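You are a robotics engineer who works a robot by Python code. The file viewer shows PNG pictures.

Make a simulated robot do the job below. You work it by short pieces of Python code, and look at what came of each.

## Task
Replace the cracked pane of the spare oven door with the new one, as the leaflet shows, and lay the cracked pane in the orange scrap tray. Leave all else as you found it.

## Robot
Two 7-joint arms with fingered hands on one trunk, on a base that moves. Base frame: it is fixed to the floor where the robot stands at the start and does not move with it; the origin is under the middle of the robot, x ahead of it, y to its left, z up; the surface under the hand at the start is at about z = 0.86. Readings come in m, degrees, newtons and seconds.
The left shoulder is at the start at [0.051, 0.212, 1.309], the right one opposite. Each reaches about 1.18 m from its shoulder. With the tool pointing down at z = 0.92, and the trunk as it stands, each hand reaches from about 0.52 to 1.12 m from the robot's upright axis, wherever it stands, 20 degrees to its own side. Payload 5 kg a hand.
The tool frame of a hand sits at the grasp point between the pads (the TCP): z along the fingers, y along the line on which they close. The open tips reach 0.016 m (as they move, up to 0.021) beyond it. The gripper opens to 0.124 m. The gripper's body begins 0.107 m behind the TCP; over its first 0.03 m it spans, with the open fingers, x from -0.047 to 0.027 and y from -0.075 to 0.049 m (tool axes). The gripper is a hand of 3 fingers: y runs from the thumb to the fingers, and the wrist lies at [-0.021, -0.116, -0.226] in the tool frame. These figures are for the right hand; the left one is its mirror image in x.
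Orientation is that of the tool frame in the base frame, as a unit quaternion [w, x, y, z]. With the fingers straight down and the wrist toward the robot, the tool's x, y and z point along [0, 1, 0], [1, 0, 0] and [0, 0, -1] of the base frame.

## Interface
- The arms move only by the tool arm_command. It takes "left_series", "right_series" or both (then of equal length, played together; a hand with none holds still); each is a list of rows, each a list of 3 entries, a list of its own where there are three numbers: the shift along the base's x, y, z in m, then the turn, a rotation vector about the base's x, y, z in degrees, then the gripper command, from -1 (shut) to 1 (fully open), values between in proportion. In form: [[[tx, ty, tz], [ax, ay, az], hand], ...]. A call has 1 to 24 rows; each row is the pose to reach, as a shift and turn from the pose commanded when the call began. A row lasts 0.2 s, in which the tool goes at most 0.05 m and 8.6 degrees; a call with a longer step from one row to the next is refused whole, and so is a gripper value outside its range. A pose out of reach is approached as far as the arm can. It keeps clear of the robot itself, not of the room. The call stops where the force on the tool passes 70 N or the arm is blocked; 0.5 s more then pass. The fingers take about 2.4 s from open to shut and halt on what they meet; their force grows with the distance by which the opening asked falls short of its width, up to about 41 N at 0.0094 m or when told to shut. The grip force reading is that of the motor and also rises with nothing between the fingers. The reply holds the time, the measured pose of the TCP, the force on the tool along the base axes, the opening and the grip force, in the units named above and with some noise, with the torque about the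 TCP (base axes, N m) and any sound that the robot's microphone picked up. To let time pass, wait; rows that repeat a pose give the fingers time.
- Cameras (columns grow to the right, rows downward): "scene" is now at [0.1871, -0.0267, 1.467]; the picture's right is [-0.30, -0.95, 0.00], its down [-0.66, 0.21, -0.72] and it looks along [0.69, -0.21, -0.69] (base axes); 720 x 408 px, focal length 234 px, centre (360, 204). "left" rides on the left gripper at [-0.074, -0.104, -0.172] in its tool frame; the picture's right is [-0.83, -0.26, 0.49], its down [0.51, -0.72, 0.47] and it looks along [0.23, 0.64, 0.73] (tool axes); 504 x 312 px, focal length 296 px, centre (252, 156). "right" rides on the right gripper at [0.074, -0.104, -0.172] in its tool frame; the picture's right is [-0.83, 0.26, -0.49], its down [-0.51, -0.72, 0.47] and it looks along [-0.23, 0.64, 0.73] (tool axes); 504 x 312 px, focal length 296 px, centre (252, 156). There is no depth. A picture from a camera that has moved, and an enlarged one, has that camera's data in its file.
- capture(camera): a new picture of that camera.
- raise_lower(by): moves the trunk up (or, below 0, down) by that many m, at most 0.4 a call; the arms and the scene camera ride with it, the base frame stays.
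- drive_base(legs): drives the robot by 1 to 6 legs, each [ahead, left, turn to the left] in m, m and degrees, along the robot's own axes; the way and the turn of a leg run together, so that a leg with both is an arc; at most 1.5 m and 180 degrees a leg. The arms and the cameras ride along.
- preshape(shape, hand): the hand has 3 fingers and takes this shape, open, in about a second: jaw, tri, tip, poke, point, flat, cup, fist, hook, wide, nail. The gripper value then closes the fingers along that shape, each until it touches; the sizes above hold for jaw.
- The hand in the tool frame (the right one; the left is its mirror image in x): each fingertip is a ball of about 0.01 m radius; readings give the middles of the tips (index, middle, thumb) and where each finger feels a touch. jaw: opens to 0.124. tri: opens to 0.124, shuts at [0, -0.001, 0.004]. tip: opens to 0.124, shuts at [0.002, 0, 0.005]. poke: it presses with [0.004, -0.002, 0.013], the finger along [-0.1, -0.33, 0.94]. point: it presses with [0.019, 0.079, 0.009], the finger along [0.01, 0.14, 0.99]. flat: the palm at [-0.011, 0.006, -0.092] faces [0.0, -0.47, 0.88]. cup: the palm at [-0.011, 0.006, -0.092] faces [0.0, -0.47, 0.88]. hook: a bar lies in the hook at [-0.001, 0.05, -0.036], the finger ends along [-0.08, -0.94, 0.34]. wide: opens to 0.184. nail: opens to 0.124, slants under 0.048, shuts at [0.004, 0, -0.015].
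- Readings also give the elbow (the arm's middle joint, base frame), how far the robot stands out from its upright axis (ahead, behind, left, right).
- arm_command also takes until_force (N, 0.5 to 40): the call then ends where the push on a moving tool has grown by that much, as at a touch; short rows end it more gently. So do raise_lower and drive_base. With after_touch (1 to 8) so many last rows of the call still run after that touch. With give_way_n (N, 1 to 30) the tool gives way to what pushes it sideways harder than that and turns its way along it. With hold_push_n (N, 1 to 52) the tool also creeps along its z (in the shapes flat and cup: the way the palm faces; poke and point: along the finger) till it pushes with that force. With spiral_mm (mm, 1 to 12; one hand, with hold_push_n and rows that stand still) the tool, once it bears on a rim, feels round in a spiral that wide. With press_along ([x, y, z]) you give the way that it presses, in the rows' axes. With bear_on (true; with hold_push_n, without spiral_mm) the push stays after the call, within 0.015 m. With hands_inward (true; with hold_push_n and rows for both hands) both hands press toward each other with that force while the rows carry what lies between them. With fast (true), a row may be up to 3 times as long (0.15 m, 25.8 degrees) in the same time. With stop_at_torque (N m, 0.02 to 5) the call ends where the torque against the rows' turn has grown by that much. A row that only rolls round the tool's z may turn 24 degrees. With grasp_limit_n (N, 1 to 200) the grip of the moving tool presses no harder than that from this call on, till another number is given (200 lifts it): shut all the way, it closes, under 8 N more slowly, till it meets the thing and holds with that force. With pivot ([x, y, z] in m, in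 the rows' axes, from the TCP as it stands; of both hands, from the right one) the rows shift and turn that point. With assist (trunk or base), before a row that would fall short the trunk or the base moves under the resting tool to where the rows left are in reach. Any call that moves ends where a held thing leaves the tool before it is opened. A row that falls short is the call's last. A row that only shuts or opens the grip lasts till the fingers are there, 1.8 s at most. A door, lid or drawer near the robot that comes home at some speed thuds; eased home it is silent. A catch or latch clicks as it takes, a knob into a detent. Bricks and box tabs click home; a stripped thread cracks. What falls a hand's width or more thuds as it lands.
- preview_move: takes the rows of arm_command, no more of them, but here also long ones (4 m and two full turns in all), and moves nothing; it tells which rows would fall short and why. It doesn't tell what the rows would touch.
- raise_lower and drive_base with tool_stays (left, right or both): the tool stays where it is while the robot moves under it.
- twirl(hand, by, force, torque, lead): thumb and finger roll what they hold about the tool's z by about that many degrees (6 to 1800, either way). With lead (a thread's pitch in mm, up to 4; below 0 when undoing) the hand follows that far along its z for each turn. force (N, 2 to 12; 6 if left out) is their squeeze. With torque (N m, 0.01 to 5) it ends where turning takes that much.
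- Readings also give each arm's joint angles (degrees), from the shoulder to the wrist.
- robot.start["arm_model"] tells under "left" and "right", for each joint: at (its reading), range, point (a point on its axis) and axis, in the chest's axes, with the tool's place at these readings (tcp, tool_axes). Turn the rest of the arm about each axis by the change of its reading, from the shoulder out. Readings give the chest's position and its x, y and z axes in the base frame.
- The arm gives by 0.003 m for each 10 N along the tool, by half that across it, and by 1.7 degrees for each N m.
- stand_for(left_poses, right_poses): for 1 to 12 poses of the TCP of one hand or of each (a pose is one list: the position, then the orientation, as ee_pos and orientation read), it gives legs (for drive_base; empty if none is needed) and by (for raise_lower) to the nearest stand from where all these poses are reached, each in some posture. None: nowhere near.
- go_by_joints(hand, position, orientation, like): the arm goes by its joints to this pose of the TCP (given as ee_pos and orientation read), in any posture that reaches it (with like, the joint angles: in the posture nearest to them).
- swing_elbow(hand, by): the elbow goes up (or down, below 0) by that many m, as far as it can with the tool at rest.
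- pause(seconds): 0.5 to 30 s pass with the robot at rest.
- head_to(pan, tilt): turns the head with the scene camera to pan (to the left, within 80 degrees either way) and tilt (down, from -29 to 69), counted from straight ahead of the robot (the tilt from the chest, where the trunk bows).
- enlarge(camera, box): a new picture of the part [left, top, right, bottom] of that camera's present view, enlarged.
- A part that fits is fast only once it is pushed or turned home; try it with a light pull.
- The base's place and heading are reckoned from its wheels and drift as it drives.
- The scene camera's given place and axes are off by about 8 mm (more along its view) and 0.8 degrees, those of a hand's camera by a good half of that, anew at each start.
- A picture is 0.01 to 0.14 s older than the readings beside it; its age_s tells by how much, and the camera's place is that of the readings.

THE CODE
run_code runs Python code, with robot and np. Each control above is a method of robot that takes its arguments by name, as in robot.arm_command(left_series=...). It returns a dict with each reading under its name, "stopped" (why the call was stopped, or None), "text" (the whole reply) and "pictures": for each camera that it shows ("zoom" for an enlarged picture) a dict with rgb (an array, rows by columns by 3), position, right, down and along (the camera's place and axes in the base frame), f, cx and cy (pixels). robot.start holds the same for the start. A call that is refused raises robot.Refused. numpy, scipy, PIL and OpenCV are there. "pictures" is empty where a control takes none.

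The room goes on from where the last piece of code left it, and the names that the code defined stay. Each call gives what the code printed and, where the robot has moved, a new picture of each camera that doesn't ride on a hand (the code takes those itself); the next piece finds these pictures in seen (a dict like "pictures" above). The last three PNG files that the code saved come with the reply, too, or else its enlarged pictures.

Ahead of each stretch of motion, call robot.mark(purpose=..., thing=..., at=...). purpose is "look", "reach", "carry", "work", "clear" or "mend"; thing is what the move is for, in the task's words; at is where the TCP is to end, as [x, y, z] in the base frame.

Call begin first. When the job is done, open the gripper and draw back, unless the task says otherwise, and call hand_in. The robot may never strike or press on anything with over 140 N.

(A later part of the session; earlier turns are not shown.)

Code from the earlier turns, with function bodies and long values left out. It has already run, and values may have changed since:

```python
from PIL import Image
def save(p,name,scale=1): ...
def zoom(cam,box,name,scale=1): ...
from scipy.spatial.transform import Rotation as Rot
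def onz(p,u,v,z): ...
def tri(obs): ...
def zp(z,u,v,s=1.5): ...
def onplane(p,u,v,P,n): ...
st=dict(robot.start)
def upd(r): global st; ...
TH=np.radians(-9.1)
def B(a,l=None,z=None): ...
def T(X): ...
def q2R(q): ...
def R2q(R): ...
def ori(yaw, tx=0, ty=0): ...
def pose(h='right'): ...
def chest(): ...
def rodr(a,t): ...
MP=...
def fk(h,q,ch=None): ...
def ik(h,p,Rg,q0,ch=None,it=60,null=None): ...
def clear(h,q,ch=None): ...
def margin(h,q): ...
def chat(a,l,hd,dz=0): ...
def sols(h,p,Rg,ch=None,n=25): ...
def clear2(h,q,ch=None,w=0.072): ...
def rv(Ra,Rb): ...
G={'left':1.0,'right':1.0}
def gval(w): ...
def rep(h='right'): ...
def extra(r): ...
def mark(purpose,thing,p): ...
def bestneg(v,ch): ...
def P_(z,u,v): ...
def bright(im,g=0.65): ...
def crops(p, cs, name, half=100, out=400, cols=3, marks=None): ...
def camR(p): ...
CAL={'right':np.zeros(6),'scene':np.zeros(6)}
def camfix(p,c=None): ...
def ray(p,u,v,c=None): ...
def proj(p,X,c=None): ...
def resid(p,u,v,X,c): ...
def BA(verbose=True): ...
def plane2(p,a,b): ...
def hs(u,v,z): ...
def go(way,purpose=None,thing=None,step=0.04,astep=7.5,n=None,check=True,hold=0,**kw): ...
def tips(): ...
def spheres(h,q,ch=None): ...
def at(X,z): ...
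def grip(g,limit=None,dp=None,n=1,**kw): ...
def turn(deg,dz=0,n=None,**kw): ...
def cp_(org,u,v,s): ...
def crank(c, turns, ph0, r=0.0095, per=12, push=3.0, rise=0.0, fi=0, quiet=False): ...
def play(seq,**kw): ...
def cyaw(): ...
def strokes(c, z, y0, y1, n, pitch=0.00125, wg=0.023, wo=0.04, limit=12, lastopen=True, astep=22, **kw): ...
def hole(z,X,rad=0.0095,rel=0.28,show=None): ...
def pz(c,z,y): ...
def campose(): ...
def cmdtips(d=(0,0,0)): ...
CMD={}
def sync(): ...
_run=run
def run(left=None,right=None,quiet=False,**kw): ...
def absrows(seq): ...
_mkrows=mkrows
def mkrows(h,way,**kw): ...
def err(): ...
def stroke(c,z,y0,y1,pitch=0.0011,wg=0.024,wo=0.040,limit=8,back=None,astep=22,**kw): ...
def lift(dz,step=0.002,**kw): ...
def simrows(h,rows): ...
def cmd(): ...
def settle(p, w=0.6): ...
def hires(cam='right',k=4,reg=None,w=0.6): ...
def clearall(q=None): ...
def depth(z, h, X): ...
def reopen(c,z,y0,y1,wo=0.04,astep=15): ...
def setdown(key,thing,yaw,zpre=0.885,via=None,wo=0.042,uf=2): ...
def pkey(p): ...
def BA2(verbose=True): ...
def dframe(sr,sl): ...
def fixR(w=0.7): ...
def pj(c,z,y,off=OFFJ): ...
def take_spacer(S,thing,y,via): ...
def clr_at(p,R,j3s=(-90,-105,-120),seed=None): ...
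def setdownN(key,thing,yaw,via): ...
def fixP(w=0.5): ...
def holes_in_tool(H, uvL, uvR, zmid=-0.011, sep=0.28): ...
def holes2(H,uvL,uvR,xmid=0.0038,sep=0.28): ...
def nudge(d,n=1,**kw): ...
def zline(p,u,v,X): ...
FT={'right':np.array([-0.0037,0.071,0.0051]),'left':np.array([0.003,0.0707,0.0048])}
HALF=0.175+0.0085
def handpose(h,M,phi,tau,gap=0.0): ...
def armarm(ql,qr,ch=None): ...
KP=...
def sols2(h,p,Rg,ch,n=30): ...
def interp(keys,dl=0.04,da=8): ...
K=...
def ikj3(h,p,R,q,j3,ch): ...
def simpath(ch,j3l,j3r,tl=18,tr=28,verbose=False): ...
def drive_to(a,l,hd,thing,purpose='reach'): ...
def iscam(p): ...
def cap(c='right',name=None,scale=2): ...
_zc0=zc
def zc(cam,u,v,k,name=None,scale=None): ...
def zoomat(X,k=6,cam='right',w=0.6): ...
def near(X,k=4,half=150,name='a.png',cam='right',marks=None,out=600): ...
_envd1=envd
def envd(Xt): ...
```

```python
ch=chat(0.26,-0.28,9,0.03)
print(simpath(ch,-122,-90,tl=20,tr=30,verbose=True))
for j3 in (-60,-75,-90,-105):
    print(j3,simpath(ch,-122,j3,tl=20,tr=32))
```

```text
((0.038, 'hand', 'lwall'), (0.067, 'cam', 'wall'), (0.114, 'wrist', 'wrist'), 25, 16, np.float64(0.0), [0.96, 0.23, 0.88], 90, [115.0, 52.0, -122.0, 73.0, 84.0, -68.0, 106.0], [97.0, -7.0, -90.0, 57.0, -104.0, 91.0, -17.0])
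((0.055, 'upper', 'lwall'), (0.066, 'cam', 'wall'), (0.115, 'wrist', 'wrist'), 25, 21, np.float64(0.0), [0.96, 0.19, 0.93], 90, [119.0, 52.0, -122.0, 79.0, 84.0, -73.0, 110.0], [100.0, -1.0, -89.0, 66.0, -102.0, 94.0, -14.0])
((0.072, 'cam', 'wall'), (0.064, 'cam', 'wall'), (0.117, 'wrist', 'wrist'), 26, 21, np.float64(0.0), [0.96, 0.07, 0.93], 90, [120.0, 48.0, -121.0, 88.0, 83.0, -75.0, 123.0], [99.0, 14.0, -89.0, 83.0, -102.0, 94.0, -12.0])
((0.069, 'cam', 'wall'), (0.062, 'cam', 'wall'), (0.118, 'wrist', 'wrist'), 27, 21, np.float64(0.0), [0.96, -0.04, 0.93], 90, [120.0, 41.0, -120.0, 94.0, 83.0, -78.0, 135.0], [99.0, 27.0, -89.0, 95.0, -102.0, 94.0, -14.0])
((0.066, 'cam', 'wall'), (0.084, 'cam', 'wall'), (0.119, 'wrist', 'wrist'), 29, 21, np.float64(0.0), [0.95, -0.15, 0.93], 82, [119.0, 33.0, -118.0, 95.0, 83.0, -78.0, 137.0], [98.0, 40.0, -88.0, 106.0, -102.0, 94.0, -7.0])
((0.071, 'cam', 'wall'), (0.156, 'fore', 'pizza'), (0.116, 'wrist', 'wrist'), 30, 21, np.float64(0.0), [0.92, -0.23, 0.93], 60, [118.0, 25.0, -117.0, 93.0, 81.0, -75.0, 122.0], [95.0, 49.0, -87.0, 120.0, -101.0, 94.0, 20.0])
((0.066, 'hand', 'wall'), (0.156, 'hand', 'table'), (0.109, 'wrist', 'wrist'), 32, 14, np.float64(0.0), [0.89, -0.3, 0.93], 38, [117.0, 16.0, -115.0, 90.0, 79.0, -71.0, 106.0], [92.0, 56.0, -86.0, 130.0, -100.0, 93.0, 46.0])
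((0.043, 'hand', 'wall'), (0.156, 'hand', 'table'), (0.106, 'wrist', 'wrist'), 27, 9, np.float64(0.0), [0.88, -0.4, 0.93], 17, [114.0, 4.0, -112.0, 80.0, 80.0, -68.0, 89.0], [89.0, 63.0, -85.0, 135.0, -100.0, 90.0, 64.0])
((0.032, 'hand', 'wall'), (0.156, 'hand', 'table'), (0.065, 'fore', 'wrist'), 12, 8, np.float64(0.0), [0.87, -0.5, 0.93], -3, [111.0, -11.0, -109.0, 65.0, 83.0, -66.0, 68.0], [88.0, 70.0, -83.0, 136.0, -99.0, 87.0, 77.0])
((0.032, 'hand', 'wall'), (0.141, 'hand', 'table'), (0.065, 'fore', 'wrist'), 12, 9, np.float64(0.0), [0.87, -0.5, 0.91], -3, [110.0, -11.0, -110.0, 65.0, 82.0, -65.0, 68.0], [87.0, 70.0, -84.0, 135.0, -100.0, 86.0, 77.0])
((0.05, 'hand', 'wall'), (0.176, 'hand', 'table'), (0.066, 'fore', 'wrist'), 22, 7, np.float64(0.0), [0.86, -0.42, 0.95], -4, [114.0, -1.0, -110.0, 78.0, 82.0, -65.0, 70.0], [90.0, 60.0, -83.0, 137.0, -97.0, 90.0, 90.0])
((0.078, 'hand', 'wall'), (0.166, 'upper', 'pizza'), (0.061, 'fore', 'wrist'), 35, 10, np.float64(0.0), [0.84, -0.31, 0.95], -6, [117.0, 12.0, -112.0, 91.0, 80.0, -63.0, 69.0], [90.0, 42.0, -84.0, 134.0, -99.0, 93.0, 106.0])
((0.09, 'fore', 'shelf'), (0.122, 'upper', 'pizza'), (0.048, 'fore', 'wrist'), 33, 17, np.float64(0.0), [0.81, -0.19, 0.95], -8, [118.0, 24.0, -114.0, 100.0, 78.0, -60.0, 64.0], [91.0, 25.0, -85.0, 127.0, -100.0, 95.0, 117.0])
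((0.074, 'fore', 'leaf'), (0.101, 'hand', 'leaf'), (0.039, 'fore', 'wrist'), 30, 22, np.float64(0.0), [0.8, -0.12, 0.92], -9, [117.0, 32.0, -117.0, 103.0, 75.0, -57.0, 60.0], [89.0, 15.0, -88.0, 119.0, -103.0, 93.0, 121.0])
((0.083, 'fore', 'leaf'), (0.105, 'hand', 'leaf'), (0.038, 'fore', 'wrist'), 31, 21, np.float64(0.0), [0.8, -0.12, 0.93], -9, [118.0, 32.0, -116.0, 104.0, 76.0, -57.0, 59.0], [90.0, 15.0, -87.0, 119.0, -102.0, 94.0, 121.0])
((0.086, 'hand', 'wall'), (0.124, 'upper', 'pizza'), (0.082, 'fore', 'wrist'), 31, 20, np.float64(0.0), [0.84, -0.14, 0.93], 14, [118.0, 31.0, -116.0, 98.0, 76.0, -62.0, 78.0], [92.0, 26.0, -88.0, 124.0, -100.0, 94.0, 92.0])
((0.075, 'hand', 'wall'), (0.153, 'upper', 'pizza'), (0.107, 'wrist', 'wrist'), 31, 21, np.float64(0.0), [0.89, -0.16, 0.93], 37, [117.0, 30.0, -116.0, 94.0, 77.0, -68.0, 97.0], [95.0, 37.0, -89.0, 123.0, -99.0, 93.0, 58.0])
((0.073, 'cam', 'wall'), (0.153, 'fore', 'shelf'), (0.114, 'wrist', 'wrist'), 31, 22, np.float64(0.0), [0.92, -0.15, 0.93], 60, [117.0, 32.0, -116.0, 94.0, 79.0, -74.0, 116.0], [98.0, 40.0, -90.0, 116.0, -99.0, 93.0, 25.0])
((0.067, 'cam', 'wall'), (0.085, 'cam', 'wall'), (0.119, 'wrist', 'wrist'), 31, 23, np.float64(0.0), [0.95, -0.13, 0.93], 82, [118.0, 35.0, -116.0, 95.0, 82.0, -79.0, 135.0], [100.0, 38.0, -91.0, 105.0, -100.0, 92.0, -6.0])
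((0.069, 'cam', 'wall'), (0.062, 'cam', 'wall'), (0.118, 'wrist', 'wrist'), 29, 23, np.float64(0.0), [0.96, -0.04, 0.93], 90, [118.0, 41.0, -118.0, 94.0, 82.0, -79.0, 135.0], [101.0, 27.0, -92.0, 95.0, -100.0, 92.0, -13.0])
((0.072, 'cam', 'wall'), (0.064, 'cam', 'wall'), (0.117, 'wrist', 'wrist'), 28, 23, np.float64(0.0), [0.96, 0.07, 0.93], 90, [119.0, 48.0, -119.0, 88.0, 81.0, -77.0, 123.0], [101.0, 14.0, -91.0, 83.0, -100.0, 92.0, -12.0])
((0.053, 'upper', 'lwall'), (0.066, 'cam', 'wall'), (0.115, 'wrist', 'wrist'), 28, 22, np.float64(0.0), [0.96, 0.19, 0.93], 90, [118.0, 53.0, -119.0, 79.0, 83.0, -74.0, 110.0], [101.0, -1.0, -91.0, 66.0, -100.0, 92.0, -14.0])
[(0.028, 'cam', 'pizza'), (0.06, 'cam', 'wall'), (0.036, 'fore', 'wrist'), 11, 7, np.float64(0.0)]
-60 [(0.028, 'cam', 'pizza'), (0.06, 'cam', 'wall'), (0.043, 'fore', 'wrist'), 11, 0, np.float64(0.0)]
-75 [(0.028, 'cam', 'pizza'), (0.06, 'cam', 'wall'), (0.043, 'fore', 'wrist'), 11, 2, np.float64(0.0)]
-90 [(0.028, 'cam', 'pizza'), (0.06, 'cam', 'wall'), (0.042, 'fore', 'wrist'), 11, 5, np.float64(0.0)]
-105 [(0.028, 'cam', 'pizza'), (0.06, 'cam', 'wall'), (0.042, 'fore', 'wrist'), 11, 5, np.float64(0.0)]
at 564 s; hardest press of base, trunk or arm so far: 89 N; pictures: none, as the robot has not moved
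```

```python
q0=np.array(st['right_joint angles'])
for tgt in [(0.62,-0.33,1.12),(0.66,-0.36,1.08),(0.70,-0.36,1.05),(0.70,-0.40,1.10)]:
    q1,e=ikj3('right',B(*tgt),ori(-89.6,27),[95,30,-90,100,-100,93,-15],-90,None)
    rec=[]
    for s in np.linspace(0,1,11):
        q=q0+(q1-q0)*s;p,R,_,_=fk('right',q);rec.append((T(p).round(2).tolist(),clear('right',q)))
    print(tgt,q1.round(),e);print('  ',rec[1:-1:1])
```

```text
(0.62, -0.33, 1.12) [118.  47. -89. 121. -84. 103.  -7.] 0.0001516927240858936
   [([0.8, -0.41, 1.03], (0.228, 'hand', 'pizza')), ([0.86, -0.36, 1.11], (0.221, 'wrist', 'shelf')), ([0.86, -0.3, 1.2], (0.21, 'wrist', 'shelf')), ([0.81, -0.23, 1.27], (0.205, 'wrist', 'shelf')), ([0.72, -0.18, 1.31], (0.204, 'wrist', 'shelf')), ([0.62, -0.16, 1.3], (0.208, 'wrist', 'shelf')), ([0.55, -0.17, 1.24], (0.217, 'wrist', 'shelf')), ([0.53, -0.21, 1.17], (0.219, 'wrist', 'shelf')), ([0.56, -0.27, 1.13], (0.219, 'cam', 'shelf'))]
(0.66, -0.36, 1.08) [113.  50. -89. 117. -90. 101. -14.] 6.534561254751777e-05
   [([0.8, -0.42, 1.02], (0.221, 'hand', 'pizza')), ([0.86, -0.38, 1.09], (0.226, 'wrist', 'shelf')), ([0.87, -0.32, 1.18], (0.217, 'wrist', 'shelf')), ([0.83, -0.26, 1.25], (0.211, 'wrist', 'shelf')), ([0.75, -0.21, 1.28], (0.209, 'wrist', 'shelf')), ([0.66, -0.18, 1.26], (0.21, 'wrist', 'shelf')), ([0.6, -0.19, 1.21], (0.214, 'wrist', 'shelf')), ([0.58, -0.23, 1.14], (0.214, 'wrist', 'shelf')), ([0.6, -0.29, 1.09], (0.212, 'wrist', 'shelf'))]
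(0.7, -0.36, 1.05) [110.  48. -90. 111. -93. 100. -18.] 3.522720392799779e-05
   [([0.81, -0.43, 1.02], (0.216, 'hand', 'pizza')), ([0.87, -0.39, 1.08], (0.229, 'wrist', 'shelf')), ([0.89, -0.33, 1.17], (0.22, 'wrist', 'shelf')), ([0.85, -0.27, 1.23], (0.213, 'wrist', 'shelf')), ([0.78, -0.22, 1.26], (0.209, 'wrist', 'shelf')), ([0.7, -0.19, 1.24], (0.207, 'wrist', 'shelf')), ([0.64, -0.19, 1.18], (0.208, 'wrist', 'shelf')), ([0.62, -0.23, 1.11], (0.208, 'wrist', 'shelf')), ([0.64, -0.29, 1.06], (0.202, 'wrist', 'shelf'))]
(0.7, -0.4, 1.1) [115.  53. -90. 112. -90. 102. -21.] 5.688252804105111e-05
   [([0.81, -0.43, 1.02], (0.216, 'hand', 'pizza')), ([0.88, -0.39, 1.1], (0.22, 'wrist', 'shelf')), ([0.89, -0.34, 1.19], (0.208, 'wrist', 'shelf')), ([0.85, -0.29, 1.26], (0.197, 'hand', 'shelf')), ([0.78, -0.24, 1.29], (0.191, 'wrist', 'shelf')), ([0.7, -0.21, 1.28], (0.187, 'wrist', 'shelf')), ([0.64, -0.22, 1.22], (0.185, 'wrist', 'shelf')), ([0.62, -0.25, 1.15], (0.18, 'wrist', 'shelf')), ([0.65, -0.32, 1.11], (0.173, 'wrist', 'shelf'))]
at 564 s; hardest press of base, trunk or arm so far: 89 N; pictures: none, as the robot has not moved
```

```python
pt=B(0.66,-0.36,1.08);Rg=ori(-89.6,27)
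mark('reach','cracked pane',pt)
try:
    r=upd(robot.go_by_joints(hand='right',position=[float(x) for x in pt],orientation=[float(x) for x in R2q(Rg)],like=[113,50,-89,117,-90,101,-14]))
    print(r['text'][:600]);CMD['right']=(pt,Rg);rep();extra(r)
except robot.Refused as e: print('refused',e)
```

```text
clock: 570.2
left_ee_pos: [0.2522, -0.0463, 0.68]
left_orientation: [0.0, 0.704, 0.71, 0.0]
left_force: [0.7, -0.8, -0.1]
left_wrist_torque: [0.0, -0.01, 0.03]
left_grip_width: 0.0315
left_gripper_force: 0.0
left_shape: jaw
left_fingertips: [[-0.0075, 0.0255, 0.0046], [0.0154, 0.025, 0.0052], [-0.0004, -0.0257, 0.0044]]
left_joint angles: [-29.2, 11.6, 3.2, 135.2, 5.2, -48.7, 8.0]
left_elbow: [-0.2972, 0.0126, 0.9739]
right_ee_pos: [0.5939, -0.4589, 1.0798]
right_orientation: [-0.232, 0.97, -0.074, 0.018]
right_force: [-0.9, 1.0, 0.4]
right_wrist_torque: [0.01, -0.02, -0.01]
right_grip_width: 
right t 570.2 T [ 0.659  -0.3592  1.0798] yaw -89.62 z [-0.002  0.453 -0.892] F [-1.   0.8  0.4] M [ 0.01 -0.02 -0.01] w 0.1238 gf 0.0 q [111.0, 50.3, -87.2, 117.8, -90.4, 102.6, -13.5] clr (0.195, 'cam', 'shelf') stop None
at 570 s; hardest press of base, trunk or arm so far: 89 N; pictures: scene
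```

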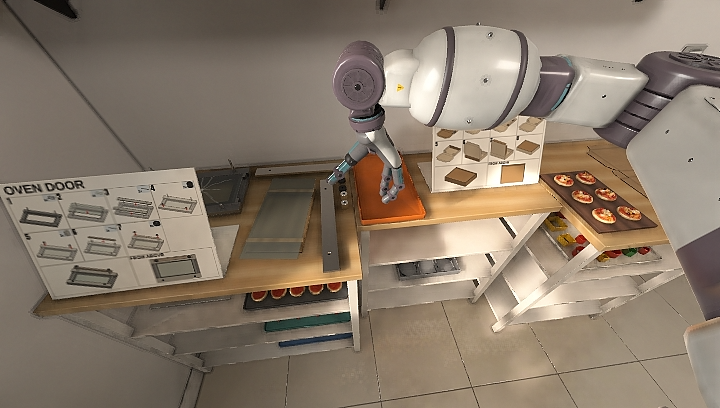

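```python
ql0=np.array(st['left_joint angles']);pl,Rl=pose('left');CMD['left']=(pl,Rl)
qr=np.array(st['right_joint angles'])
def simway(h,way,q,ch=None,base=None,other=None,n=None,verbose=True,**kw):
    base=base or CMD[h]
    rows=_mkrows(h,way,base=base,**kw);out=[]
    for t,a,g in rows:
        p=base[0]+np.array(t);R=Rot.from_rotvec(np.radians(a)).as_matrix()@base[1]
        q,e=ik(h,p,R,q,ch)
        aa=None if other is None else (armarm(q,other,ch) if h=='left' else armarm(other,q,ch))
        out.append((T(p).round(2).tolist(),clear(h,q,ch),aa,round(margin(h,q)),round(e,3),q.round().tolist()))
    if verbose:
        for o in out[::3]+[out[-1]]: print(o)
    return q,rows
way=[(B(0.33,0.0,0.80),None,None),(B(0.44,-0.02,0.98),None,None),(B(0.56,-0.06,1.10),ori(20,10),None)]
q1,rows=simway('left',way,ql0,other=qr)
for tgt,yw in [((0.64,-0.08,1.12),50),((0.62,-0.06,1.15),70),((0.66,-0.08,1.15),90)]:
    q2,e=ikj3('left',B(*tgt),ori(yw,20),[120,45,-122,110,85,-75,100],-122,None)
    print(tgt,q2.round(),e)
    for s in np.linspace(0,1,7):
        q=q1+(q2-q1)*s;p,R,pts,_=fk('left',q);print('  ',T(p).round(2),T(pts[3]).round(2),clear('left',q),armarm(q,qr))
```

```text
([0.27, -0.01, 0.7], (0.222, 'hand', 'table'), (0.273, 'upper', 'upper'), 7, np.float64(0.0), [-28.0, 12.0, 3.0, 137.0, 6.0, -51.0, 8.0])
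([0.33, -0.0, 0.79], (0.157, 'hand', 'table'), (0.273, 'upper', 'upper'), 0, np.float64(0.014), [-17.0, 12.0, 5.0, 144.0, 9.0, -70.0, 7.0])
([0.38, -0.01, 0.89], (0.106, 'hand', 'table'), (0.273, 'upper', 'upper'), 0, np.float64(0.051), [5.0, 12.0, 3.0, 144.0, 12.0, -95.0, 8.0])
([0.44, -0.02, 0.98], (0.155, 'hand', 'leaf'), (0.273, 'upper', 'upper'), 0, np.float64(0.045), [29.0, 25.0, -8.0, 144.0, 21.0, -114.0, 27.0])
([0.52, -0.05, 1.06], (0.116, 'upper', 'lwall'), (0.209, 'cam', 'wrist'), 0, np.float64(0.0), [63.0, 45.0, -38.0, 140.0, 45.0, -115.0, 67.0])
([0.56, -0.06, 1.1], (0.113, 'upper', 'lwall'), (0.158, 'cam', 'wrist'), 0, np.float64(0.0), [78.0, 44.0, -47.0, 133.0, 55.0, -115.0, 75.0])
(0.64, -0.08, 1.12) [ 142.   38. -121.  115.   92.  -77.  111.] 3.581845073532657e-07
   [ 0.56 -0.06  1.1 ] [0.31 0.28 1.13] (0.113, 'upper', 'lwall') (0.158, 'cam', 'wrist')
   [ 0.57 -0.11  1.1 ] [0.34 0.28 1.19] (0.117, 'upper', 'lwall') (0.117, 'cam', 'wrist')
   [ 0.58 -0.13  1.1 ] [0.37 0.27 1.24] (0.122, 'upper', 'lwall') (0.085, 'cam', 'wrist')
   [ 0.59 -0.15  1.1 ] [0.38 0.27 1.31] (0.128, 'upper', 'lwall') (0.064, 'cam', 'wrist')
   [ 0.6  -0.14  1.1 ] [0.38 0.26 1.37] (0.135, 'upper', 'lwall') (0.058, 'cam', 'wrist')
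   [ 0.62 -0.12  1.1 ] [0.37 0.25 1.44] (0.127, 'hand', 'leaf') (0.078, 'cam', 'wrist')
   [ 0.64 -0.08  1.12] [0.34 0.25 1.5 ] (0.1, 'hand', 'leaf') (0.126, 'cam', 'wrist')
(0.62, -0.06, 1.15) [ 146.   40. -121.  116.   98.  -84.  129.] 3.4653301565910016e-07
   [ 0.56 -0.06  1.1 ] [0.31 0.28 1.13] (0.113, 'upper', 'lwall') (0.158, 'cam', 'wrist')
   [ 0.57 -0.1   1.11] [0.34 0.28 1.19] (0.116, 'upper', 'lwall') (0.118, 'cam', 'wrist')
   [ 0.58 -0.13  1.11] [0.36 0.28 1.25] (0.119, 'upper', 'lwall') (0.086, 'cam', 'wrist')
   [ 0.58 -0.14  1.11] [0.37 0.27 1.32] (0.124, 'upper', 'lwall') (0.068, 'cam', 'wrist')
   [ 0.59 -0.13  1.12] [0.37 0.27 1.39] (0.129, 'upper', 'lwall') (0.07, 'cam', 'wrist')
   [ 0.6  -0.1   1.13] [0.35 0.26 1.45] (0.136, 'upper', 'lwall') (0.102, 'cam', 'wrist')
   [ 0.62 -0.06  1.15] [0.32 0.25 1.52] (0.135, 'hand', 'leaf') (0.162, 'cam', 'wrist')
(0.66, -0.08, 1.15) [ 144.   33. -121.  108.  104.  -86.  146.] 4.6558301334943067e-07
   [ 0.56 -0.06  1.1 ] [0.31 0.28 1.13] (0.113, 'upper', 'lwall') (0.158, 'cam', 'wrist')
   [ 0.57 -0.11  1.1 ] [0.35 0.28 1.19] (0.122, 'upper', 'lwall') (0.109, 'cam', 'wrist')
   [ 0.58 -0.14  1.1 ] [0.38 0.27 1.25] (0.132, 'upper', 'lwall') (0.069, 'cam', 'wrist')
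   [ 0.59 -0.16  1.1 ] [0.39 0.25 1.31] (0.143, 'upper', 'lwall') (0.049, 'cam', 'wrist')
   [ 0.61 -0.15  1.11] [0.4  0.24 1.38] (0.152, 'hand', 'leaf') (0.062, 'cam', 'wrist')
   [ 0.63 -0.12  1.12] [0.39 0.23 1.45] (0.133, 'hand', 'leaf') (0.107, 'cam', 'wrist')
   [ 0.66 -0.08  1.15] [0.36 0.21 1.52] (0.127, 'hand', 'leaf') (0.151, 'wrist', 'wrist')
at 570 s; hardest press of base, trunk or arm so far: 89 N; pictures: none, as the robot has not moved
```

```python
way=[(B(0.36,-0.01,0.80),ori(10,-15),None),(B(0.49,-0.04,0.96),ori(15,-25),None),(B(0.66,-0.08,1.05),ori(30,-10),None)]
q1,rows=simway('left',way,ql0,other=qr)
print(len(rows))
print(robot.preview_move(left_series=rows)['text'])
for j3 in (-30,-60,-90,-110,-122):
    q2,e=ikj3('left',B(0.66,-0.08,1.05),ori(30,-10),q1 if j3==-30 else q2,j3,None)
    p,R,pts,_=fk('left',q2);print(q2.round(),T(pts[3]).round(2),clear('left',q2),armarm(q2,qr))
# after the drive
ch=chat(0.25,-0.28,9,0)
print(clear('left',q2,ch),clear('right',qr,ch),T(fk('left',q2,ch)[0]),T(fk('right',qr,ch)[0]))
for s in np.linspace(0,1,5):
    c_=chat(0.037+0.213*s,-0.293+0.013*s,9.5-0.5*s);print(clear('left',q2,c_),clear('right',qr,c_))
```

```text
([0.27, -0.01, 0.69], (0.223, 'hand', 'table'), (0.273, 'upper', 'upper'), 8, np.float64(0.0), [-29.0, 11.0, 3.0, 136.0, 5.0, -49.0, 8.0])
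([0.34, -0.01, 0.78], (0.169, 'hand', 'table'), (0.273, 'upper', 'upper'), 1, np.float64(0.0), [-23.0, 10.0, 3.0, 143.0, 3.0, -50.0, 8.0])
([0.41, -0.02, 0.87], (0.121, 'hand', 'table'), (0.273, 'upper', 'upper'), 0, np.float64(0.03), [-12.0, -6.0, 5.0, 144.0, 4.0, -55.0, -6.0])
([0.48, -0.04, 0.95], (0.142, 'hand', 'table'), (0.242, 'upper', 'upper'), 0, np.float64(0.045), [3.0, -23.0, 4.0, 144.0, -6.0, -62.0, -18.0])
([0.58, -0.06, 1.01], (0.144, 'hand', 'leaf'), (0.215, 'cam', 'hand'), 3, np.float64(0.0), [24.0, -18.0, -7.0, 141.0, -27.0, -88.0, -2.0])
([0.66, -0.08, 1.05], (0.107, 'hand', 'leaf'), (0.115, 'cam', 'hand'), 0, np.float64(0.0), [40.0, -23.0, -6.0, 127.0, -39.0, -98.0, 3.0])
([0.66, -0.08, 1.05], (0.107, 'hand', 'leaf'), (0.115, 'cam', 'hand'), 0, np.float64(0.0), [40.0, -23.0, -6.0, 127.0, -39.0, -98.0, 3.0])
16
left hand would fall short: row 5, 6, 7, 8, 9, 10, 11, 12, 13, 14, 15, 16 (row 5: joint 4 at its end (1 is at the shoulder); short by 0.019 m and 1.0 degrees; another posture of the arm reaches the last pose; with assist the robot looks for a place from which the rows are in reach)
left fingertips at the last pose, as now bent (base frame): [[0.667, -0.182, 1.049], [0.659, -0.16, 1.049], [0.617, -0.192, 1.041]]
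[  43.   -7.  -15.  127.  -28. -108.   18.] [ 0.27 -0.11  0.88] (0.107, 'hand', 'leaf') (0.115, 'cam', 'hand')
[  50.   10.  -26.  127.  -12. -115.   38.] [0.29 0.03 0.91] (0.107, 'hand', 'leaf') (0.115, 'cam', 'hand')
[  49.   10.  -26.  127.  -13. -115.   37.] [0.29 0.03 0.91] (0.107, 'hand', 'leaf') (0.115, 'cam', 'hand')
[ 114.   42. -101.  127.   41.  -95.  107.] [0.37 0.27 1.32] (0.107, 'hand', 'leaf') (0.115, 'cam', 'hand')
[ 130.   37. -120.  127.   47.  -85.  117.] [0.38 0.25 1.43] (0.107, 'hand', 'leaf') (0.115, 'cam', 'hand')
(0.114, 'hand', 'leaf') (0.073, 'wrist', 'shelf') [ 0.8796 -0.0695  1.0551] [ 0.876  -0.3502  1.0857]
(0.104, 'hand', 'leaf') (0.19, 'cam', 'shelf')
(0.079, 'hand', 'leaf') (0.159, 'cam', 'shelf')
(0.076, 'hand', 'leaf') (0.123, 'wrist', 'shelf')
(0.091, 'hand', 'leaf') (0.09, 'wrist', 'shelf')
(0.114, 'hand', 'leaf') (0.073, 'wrist', 'shelf')
at 570 s; hardest press of base, trunk or arm so far: 89 N; pictures: scene
```

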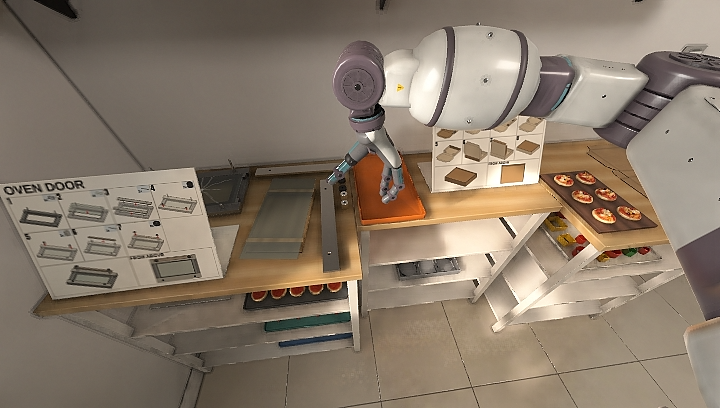

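```python
way=[(B(0.36,0.01,0.79),ori(12,0),None),(B(0.50,-0.01,0.935),ori(18,0),None),(B(0.68,-0.09,1.0),ori(30,0),1.0)]
q1,rows=simway('left',way,ql0,other=qr)
print(len(rows))
print(robot.preview_move(left_series=rows)['text'])
q2=q1
for j3 in (-30,-60,-90,-110,-122):
    q2,e=ikj3('left',B(0.68,-0.09,1.0),ori(30,0),q2,j3,None)
    p,R,pts,_=fk('left',q2);print(q2.round(),T(pts[3]).round(2),clear('left',q2),armarm(q2,qr))
```

```text
([0.27, -0.0, 0.69], (0.219, 'hand', 'table'), (0.273, 'upper', 'upper'), 7, np.float64(0.0), [-28.0, 12.0, 3.0, 137.0, 5.0, -52.0, 8.0])
([0.35, 0.01, 0.77], (0.143, 'hand', 'table'), (0.273, 'upper', 'upper'), 1, np.float64(0.0), [-15.0, 13.0, 4.0, 143.0, 7.0, -71.0, 10.0])
([0.42, 0.0, 0.86], (0.101, 'hand', 'table'), (0.273, 'upper', 'upper'), 0, np.float64(0.004), [3.0, 12.0, -0.0, 144.0, 4.0, -90.0, 14.0])
([0.5, -0.01, 0.94], (0.127, 'hand', 'leaf'), (0.273, 'upper', 'upper'), 2, np.float64(0.0), [22.0, 10.0, -5.0, 142.0, -0.0, -107.0, 16.0])
([0.6, -0.05, 0.97], (0.082, 'hand', 'leaf'), (0.194, 'cam', 'hand'), 3, np.float64(0.0), [36.0, 4.0, -13.0, 131.0, -11.0, -112.0, 22.0])
([0.68, -0.09, 1.0], (0.08, 'hand', 'leaf'), (0.119, 'cam', 'hand'), 2, np.float64(0.0), [46.0, -1.0, -17.0, 119.0, -17.0, -113.0, 27.0])
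([0.68, -0.09, 1.0], (0.08, 'hand', 'leaf'), (0.119, 'cam', 'hand'), 2, np.float64(0.0), [46.0, -1.0, -17.0, 119.0, -17.0, -113.0, 27.0])
16
left hand would fall short: row 6, 7, 8, 9 (row 6: joint 4 at its end (1 is at the shoulder); short by 0.026 m and 1.0 degrees; another posture of the arm reaches the last pose; with assist the robot looks for a place from which the rows are in reach)
left fingertips at the last pose, as now bent (base frame): [[0.685, -0.195, 0.995], [0.677, -0.173, 0.995], [0.634, -0.206, 0.996]]
[  49.    7.  -23.  119.   -8. -115.   37.] [0.3  0.01 0.9 ] (0.08, 'hand', 'leaf') (0.119, 'cam', 'hand')
[  49.    7.  -23.  119.   -9. -115.   37.] [0.29 0.   0.9 ] (0.08, 'hand', 'leaf') (0.119, 'cam', 'hand')
[ 93.  41. -80. 119.  40. -98.  93.] [0.37 0.26 1.2 ] (0.08, 'hand', 'leaf') (0.119, 'cam', 'hand')
[ 117.   39. -108.  119.   51.  -84.  107.] [0.39 0.26 1.34] (0.08, 'hand', 'leaf') (0.119, 'cam', 'hand')
[ 127.   35. -121.  119.   55.  -76.  113.] [0.4  0.24 1.41] (0.08, 'hand', 'leaf') (0.119, 'cam', 'hand')
at 570 s; hardest press of base, trunk or arm so far: 89 N; pictures: scene
```

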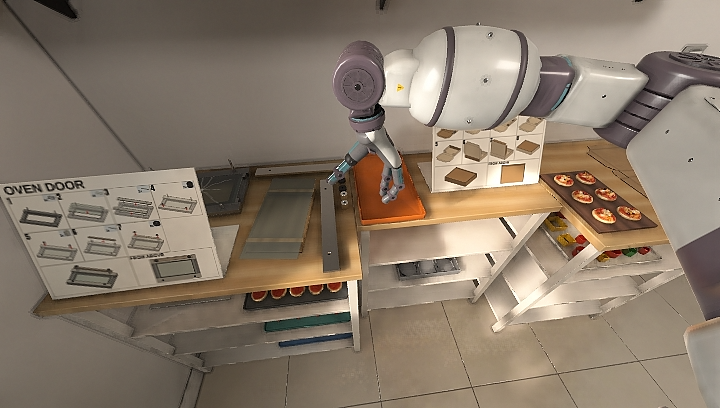

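```python
way=[(B(0.40,0.05,0.78),ori(14,3),None),(B(0.475,0.06,0.89),ori(20,5),None),(B(0.56,0.0,0.955),ori(25,0),None),(B(0.69,-0.09,1.0),ori(35,0),0.6)]
q1,rows=simway('left',way,ql0,other=qr)
print(len(rows))
print(robot.preview_move(left_series=rows)['text'])
```

```text
([0.27, -0.0, 0.69], (0.217, 'hand', 'table'), (0.273, 'upper', 'upper'), 8, np.float64(0.0), [-27.0, 12.0, 4.0, 136.0, 6.0, -52.0, 8.0])
([0.36, 0.03, 0.75], (0.125, 'hand', 'table'), (0.273, 'upper', 'upper'), 6, np.float64(0.0), [-12.0, 15.0, 5.0, 138.0, 9.0, -71.0, 11.0])
([0.43, 0.05, 0.83], (0.075, 'hand', 'table'), (0.273, 'upper', 'upper'), 5, np.float64(0.0), [5.0, 16.0, 5.0, 139.0, 10.0, -91.0, 15.0])
([0.5, 0.04, 0.91], (0.105, 'hand', 'leaf'), (0.273, 'upper', 'upper'), 6, np.float64(0.0), [22.0, 15.0, -1.0, 138.0, 6.0, -106.0, 20.0])
([0.59, -0.02, 0.96], (0.072, 'hand', 'leaf'), (0.227, 'cam', 'hand'), 3, np.float64(0.0), [35.0, 9.0, -12.0, 132.0, -6.0, -112.0, 26.0])
([0.68, -0.08, 0.99], (0.07, 'hand', 'leaf'), (0.127, 'cam', 'hand'), 0, np.float64(0.0), [46.0, 2.0, -19.0, 119.0, -16.0, -115.0, 33.0])
([0.69, -0.09, 1.0], (0.076, 'hand', 'leaf'), (0.114, 'cam', 'hand'), 0, np.float64(0.0), [48.0, 1.0, -20.0, 117.0, -17.0, -115.0, 34.0])
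17
every row is in reach
left fingertips at the last pose, as now bent (base frame): [[0.694, -0.194, 0.995], [0.684, -0.173, 0.995], [0.645, -0.209, 0.996]]
at 570 s; hardest press of base, trunk or arm so far: 89 N; pictures: scene
```

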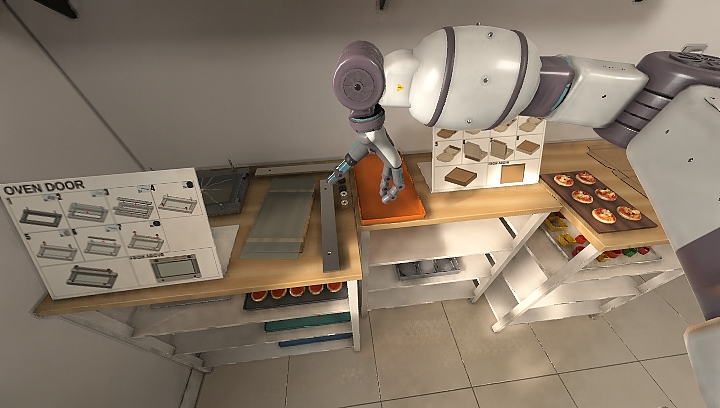

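```python
def syncm(h):
    if h=='right': sync()
    else: CMD[h]=pose(h)
def run(left=None,right=None,quiet=False,**kw):
    r=_run(left=left,right=right,quiet=quiet,**kw)
    for h,rows in (('left',left),('right',right)):
        if rows is None: continue
        if r['stopped'] or any(k in kw for k in('hold_push_n','give_way_n','spiral_mm','pivot')): syncm(h)
        else:
            p,R=CMD[h];CMD[h]=(p+np.array(rows[-1][0]),Rot.from_rotvec(np.radians(rows[-1][1])).as_matrix()@R)
    return r
mark('reach','cracked pane',B(0.69,-0.09,1.0))
r=run(left=rows)
print(T(st['left_elbow']))
if not r['stopped']:
    r=upd(robot.swing_elbow(hand='left',by=float(1.41-st['left_elbow'][2])));rep('left');extra(r);print(T(st['left_elbow']))
```

```text
left t 574.1 T [ 0.6921 -0.0909  0.9997] yaw 35.09 z [-0.001  0.003 -1.   ] F [-0.9  0.1  0.1] M [-0.02 -0.02  0.01] w 0.0666 gf 0.0 q [49.0, 1.4, -20.8, 116.7, -16.5, -115.2, 35.1] clr (0.077, 'hand', 'leaf') stop None
  extra {"left joints allow a turn about the tool's z of": [260.0, -40.0]}
[ 0.3035 -0.0365  0.8969]
Traceback (most recent call last):
  File "code105", line 17, in <module>
    r=upd(robot.swing_elbow(hand='left',by=float(1.41-st['left_elbow'][2])));rep('left');extra(r);print(T(st['left_elbow']))
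          ~~~~~~~~~~~~~~~~~^^^^^^^^^^^^^^^^^^^^^^^^^^^^^^^^^^^^^^^^^^^^^^^^
Refused: 0.5130999999999999 is not a number from -0.4 to 0.4
at 574 s; hardest press of base, trunk or arm so far: 89 N; pictures: scene
```

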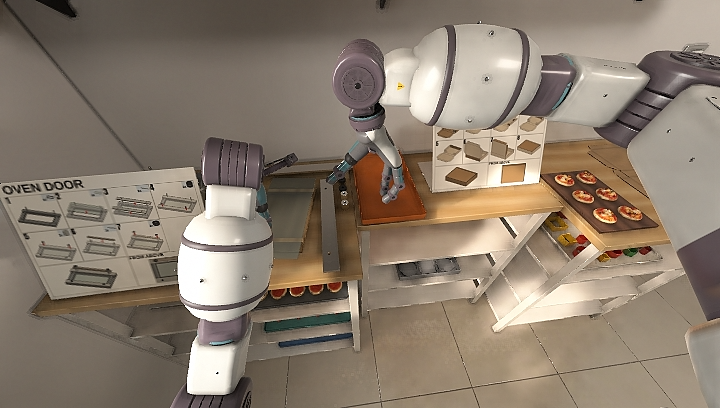

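```python
q=np.array(st['left_joint angles']);p,R=CMD['left']
rg=MP['left'][5].copy()
MP['left'][5][5]=[-130,130]
for j3 in range(-20,-125,-15):
    q,e=ikj3('left',p,R,q,j3,None)
    for k in range(10): q,e=ikj3('left',p,R,q,j3,None)
    print(q.round(),T(fk('left',q)[2][3]).round(2),clear('left',q))
MP['left'][5][:]=rg
```

```text
[  49.    1.  -20.  117.  -17. -115.   34.] [ 0.3  -0.04  0.9 ] (0.076, 'hand', 'leaf')
[  58.   18.  -35.  117.    4. -118.   57.] [0.33 0.1  0.95] (0.077, 'hand', 'leaf')
[  69.   29.  -50.  117.   21. -114.   75.] [0.35 0.18 1.03] (0.077, 'hand', 'leaf')
[  81.   36.  -65.  117.   32. -108.   87.] [0.36 0.23 1.11] (0.076, 'hand', 'leaf')
[  94.   39.  -80.  117.   41. -101.   96.] [0.38 0.25 1.19] (0.076, 'hand', 'leaf')
[106.  39. -95. 117.  48. -94. 104.] [0.39 0.26 1.27] (0.076, 'hand', 'leaf')
[ 119.   37. -110.  117.   53.  -85.  111.] [0.4  0.25 1.35] (0.076, 'hand', 'leaf')
at 574 s; hardest press of base, trunk or arm so far: 89 N; pictures: none, as the robot has not moved
```

```python
pt=B(0.69,-0.10,1.01)
rows=_mkrows('left',[(pt,ori(38,-7),1.0)],base=CMD['left'])
mark('reach','cracked pane',pt)
r=run(left=rows)
r=upd(robot.swing_elbow(hand='left',by=0.4));rep('left');extra(r);print(T(st['left_elbow']))
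if st['left_elbow'][2]>1.1:
    r=upd(robot.swing_elbow(hand='left',by=float(1.42-st['left_elbow'][2])));rep('left');extra(r);print(T(st['left_elbow']))
```

```text
left t 575.2 T [ 0.6919 -0.0997  1.0088] yaw 38.16 z [ 0.096  0.076 -0.992] F [-0.7  0.6 -0.7] M [0.03 0.   0.01] w 0.1223 gf 0.1 q [48.1, 1.9, -25.3, 118.7, -23.2, -113.0, 38.7] clr (0.097, 'hand', 'leaf') stop None
  extra {"left joints allow a turn about the tool's z of": [270.0, -40.0]}
left t 575.9 T [ 0.6917 -0.1007  1.0091] yaw 38.0 z [ 0.096  0.076 -0.992] F [ 0.5  0.4 -0.3] M [-0.03  0.04  0.  ] w 0.122 gf 0.3 q [49.2, 4.2, -27.0, 118.6, -20.6, -114.0, 41.5] clr (0.095, 'hand', 'leaf') stop None
  extra {'left hand out of reach, approached as far as the arm can': 'row 1'}
[ 0.2978 -0.0175  0.9016]
at 576 s; hardest press of base, trunk or arm so far: 89 N; pictures: scene
```

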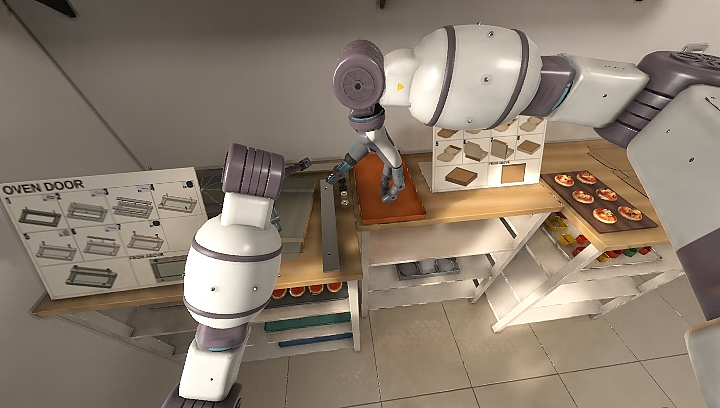

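```python
def swingsim(h,p,R,q,j3s,ch=None):
    rg=MP[h][5].copy();MP[h][5][5]=[-140,140];out=[]
    q,e=ik(h,p,R,q,ch)
    for j3 in j3s:
        for k in range(4): q,e=ikj3(h,p,R,q,j3,ch)
        out.append(q.copy())
    MP[h][5][:]=rg
    return np.array(out)
q=np.array(st['left_joint angles']);p,R=CMD['left']
for yw,tx,ty,pp in [(38,-7,0,p),(38,-18,0,p),(20,-10,0,p),(10,-10,0,p),(38,-7,-12,p),(38,-7,12,p),(38,-15,12,p),(38,-15,-12,p),(38,-15,0,B(0.72,-0.10,0.97)),(25,-15,0,B(0.74,-0.10,1.0))]:
    o=swingsim('left',pp,ori(yw,tx,ty),q,range(-25,-125,-12))
    print(yw,tx,ty,T(pp).round(2),o[:,5].round(),o[-1].round(),min(clear('left',x) for x in o),min(armarm(x,qr) for x in o))
```

```text
38 -7 0 [ 0.69 -0.1   1.01] [-113. -117. -118. -115. -111. -106. -100.  -93.  -85.] [ 128.   30. -121.  119.   53.  -85.  124.] (0.097, 'hand', 'leaf') (0.091, 'cam', 'hand')
38 -18 0 [ 0.69 -0.1   1.01] [-101. -110. -115. -116. -114. -112. -108. -102.  -95.] [ 124.   28. -121.  122.   42.  -95.  129.] (0.113, 'hand', 'leaf') (0.088, 'cam', 'hand')
20 -10 0 [ 0.69 -0.1   1.01] [-104. -105. -103. -100.  -96.  -92.  -87.  -82.  -76.] [ 126.   36. -121.  123.   40.  -76.  111.] (0.102, 'hand', 'leaf') (0.121, 'cam', 'hand')
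10 -10 0 [ 0.69 -0.1   1.01] [-100.  -98.  -94.  -90.  -86.  -82.  -78.  -73.  -68.] [ 126.   40. -121.  124.   37.  -68.  103.] (0.102, 'hand', 'leaf') (0.144, 'cam', 'hand')
38 -7 -12 [ 0.69 -0.1   1.01] [-108. -109. -108. -105. -101.  -96.  -92.  -86.  -80.] [ 126.   36. -121.  123.   44.  -80.  132.] (0.085, 'hand', 'leaf') (0.113, 'cam', 'hand')
38 -7 12 [ 0.69 -0.1   1.01] [-115. -123. -125. -124. -120. -115. -108. -101.  -92.] [ 128.   24. -121.  114.   60.  -92.  116.] (0.11, 'hand', 'leaf') (0.072, 'cam', 'hand')
38 -15 12 [ 0.69 -0.1   1.01] [-106. -116. -122. -123. -121. -118. -112. -106.  -98.] [ 126.   23. -121.  116.   52.  -98.  119.] (0.121, 'hand', 'leaf') (0.071, 'cam', 'hand')
38 -15 -12 [ 0.69 -0.1   1.01] [-101. -106. -108. -107. -105. -102.  -98.  -94.  -88.] [ 124.   34. -121.  125.   36.  -88.  136.] (0.097, 'hand', 'leaf') (0.11, 'cam', 'hand')
38 -15 0 [ 0.72 -0.1   0.97] [ -99. -106. -109. -110. -109. -106. -102.  -97.  -90.] [ 121.   27. -121.  115.   41.  -90.  126.] (0.099, 'hand', 'leaf') (0.1, 'cam', 'hand')
25 -15 0 [ 0.74 -0.1   1.  ] [ -97. -100. -100.  -99.  -97.  -94.  -90.  -85.  -80.] [ 124.   32. -121.  117.   37.  -80.  115.] (0.098, 'hand', 'leaf') (0.108, 'cam', 'hand')
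at 576 s; hardest press of base, trunk or arm so far: 89 N; pictures: none, as the robot has not moved
```

```python
pt=B(0.69,-0.10,1.01)
rows=_mkrows('left',[(pt,ori(22,-8),1.0)],base=CMD['left'])
mark('reach','cracked pane',pt)
r=run(left=rows)
r=upd(robot.swing_elbow(hand='left',by=0.4));rep('left');extra(r);print(T(st['left_elbow']))
if st['left_elbow'][2]>1.1:
    r=upd(robot.swing_elbow(hand='left',by=float(1.42-st['left_elbow'][2])));rep('left');extra(r);print(T(st['left_elbow']))
```

```text
left t 577.2 T [ 0.6921 -0.0996  1.0096] yaw 21.8 z [ 0.13  0.05 -0.99] F [ 0.   0.4 -0.6] M [ 0.02 -0.02  0.03] w 0.122 gf 0.0 q [48.1, 9.3, -25.6, 122.1, -7.2, -106.8, 33.9] clr (0.098, 'hand', 'leaf') stop None
  extra {"left joints allow a turn about the tool's z of": [250.0, -60.0]}
left t 580.8 T [ 0.6906 -0.1001  1.0089] yaw 21.97 z [ 0.131  0.05  -0.99 ] F [-0.3 -0.   0.1] M [ 0.    0.   -0.01] w 0.122 gf 0.1 q [111.1, 40.7, -102.3, 122.1, 38.8, -85.6, 100.4] clr (0.1, 'hand', 'leaf') stop None
[0.3801 0.2664 1.3031]
left t 582.3 T [ 0.6908 -0.1     1.0092] yaw 21.97 z [ 0.131  0.05  -0.99 ] F [-0.2  0.2  0.4] M [ 0.01 -0.01  0.02] w 0.122 gf 0.1 q [128.1, 35.2, -122.2, 122.1, 44.2, -75.3, 112.2] clr (0.099, 'hand', 'leaf') stop None
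[0.3958 0.2347 1.4119]
at 582 s; hardest press of base, trunk or arm so far: 89 N; pictures: scene
```

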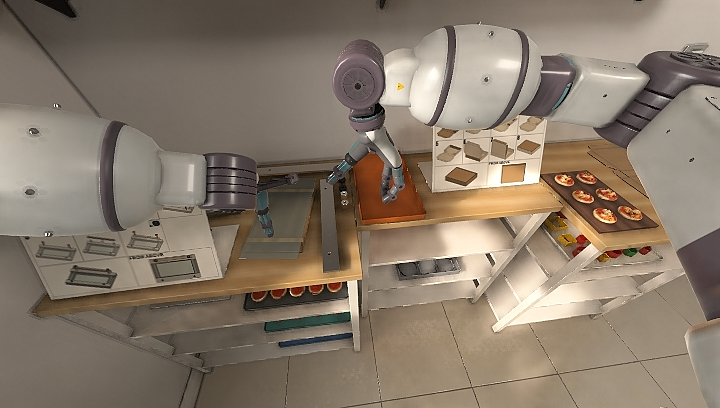

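```python
ql=np.array(st['left_joint angles']);qr=np.array(st['right_joint angles'])
x,y,h0=st['robot x, y, heading'];s0=T([x,y,0]);print(s0,h0-np.degrees(TH))
ok=True
for s in np.linspace(0,1,6):
    c_=chat(s0[0]+(0.25-s0[0])*s,s0[1]+(-0.28-s0[1])*s,9.5-0.5*s);a_,b_=clear('left',ql,c_),clear('right',qr,c_);print(a_,b_);ok&=min(a_[0],b_[0])>0.04
if ok:
    r=drive_to(0.25,-0.28,9,'cracked pane');CMD['left']=pose('left')
```

```text
[ 0.0372 -0.2932  0.    ] 9.5
(0.097, 'hand', 'leaf') (0.186, 'cam', 'shelf')
(0.09, 'hand', 'leaf') (0.16, 'cam', 'shelf')
(0.095, 'hand', 'leaf') (0.136, 'wrist', 'shelf')
(0.098, 'hand', 'leaf') (0.105, 'wrist', 'shelf')
(0.11, 'hand', 'leaf') (0.082, 'wrist', 'shelf')
(0.098, 'fore', 'leaf') (0.069, 'wrist', 'shelf')
stand [ 0.2452 -0.2827  0.    ] 9.299999999999999
right t 584.5 T [ 0.8697 -0.349   1.0798] yaw -90.02 z [-0.003  0.452 -0.892] F [ 0.3 -0.6  0.4] M [ 0.03  0.01 -0.01] w 0.1238 gf 0.1 q [111.3, 50.3, -87.0, 117.8, -90.2, 102.8, -13.4] clr (0.078, 'wrist', 'shelf') stop None
left t 584.5 T [ 0.9022 -0.0893  1.0089] yaw 21.65 z [ 0.131  0.049 -0.99 ] F [0.8 0.  0. ] M [ 0.01 -0.02  0.  ] w 0.122 gf 0.0 q [128.0, 35.2, -122.1, 122.1, 44.3, -75.3, 112.2] clr (0.091, 'fore', 'leaf') stop None
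at 585 s; hardest press of base, trunk or arm so far: 89 N; pictures: scene
```

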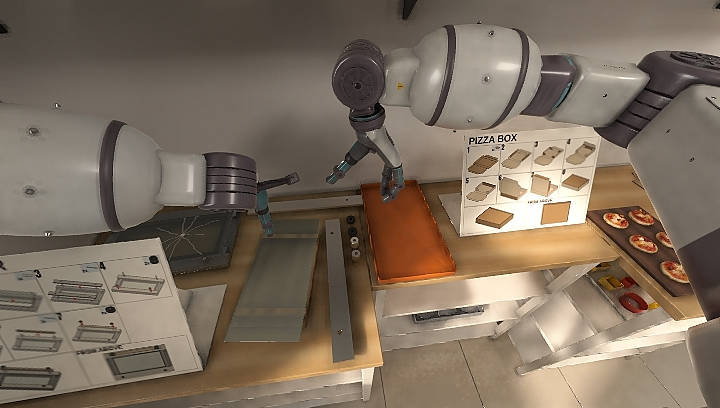

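```python
S1=hires('scene',4,[90,160,480,380])
Image.fromarray(bright(S1['rgb'][640:1520,360:1920])).save('s.png')
L1=hires('left',3);R1=hires('right',3)
Image.fromarray(bright(L1['rgb'])).save('l.png');Image.fromarray(bright(R1['rgb'])).save('r.png')
```

```text
at 585 s; hardest press of base, trunk or arm so far: 89 N; pictures: s.png, l.png, r.png
```

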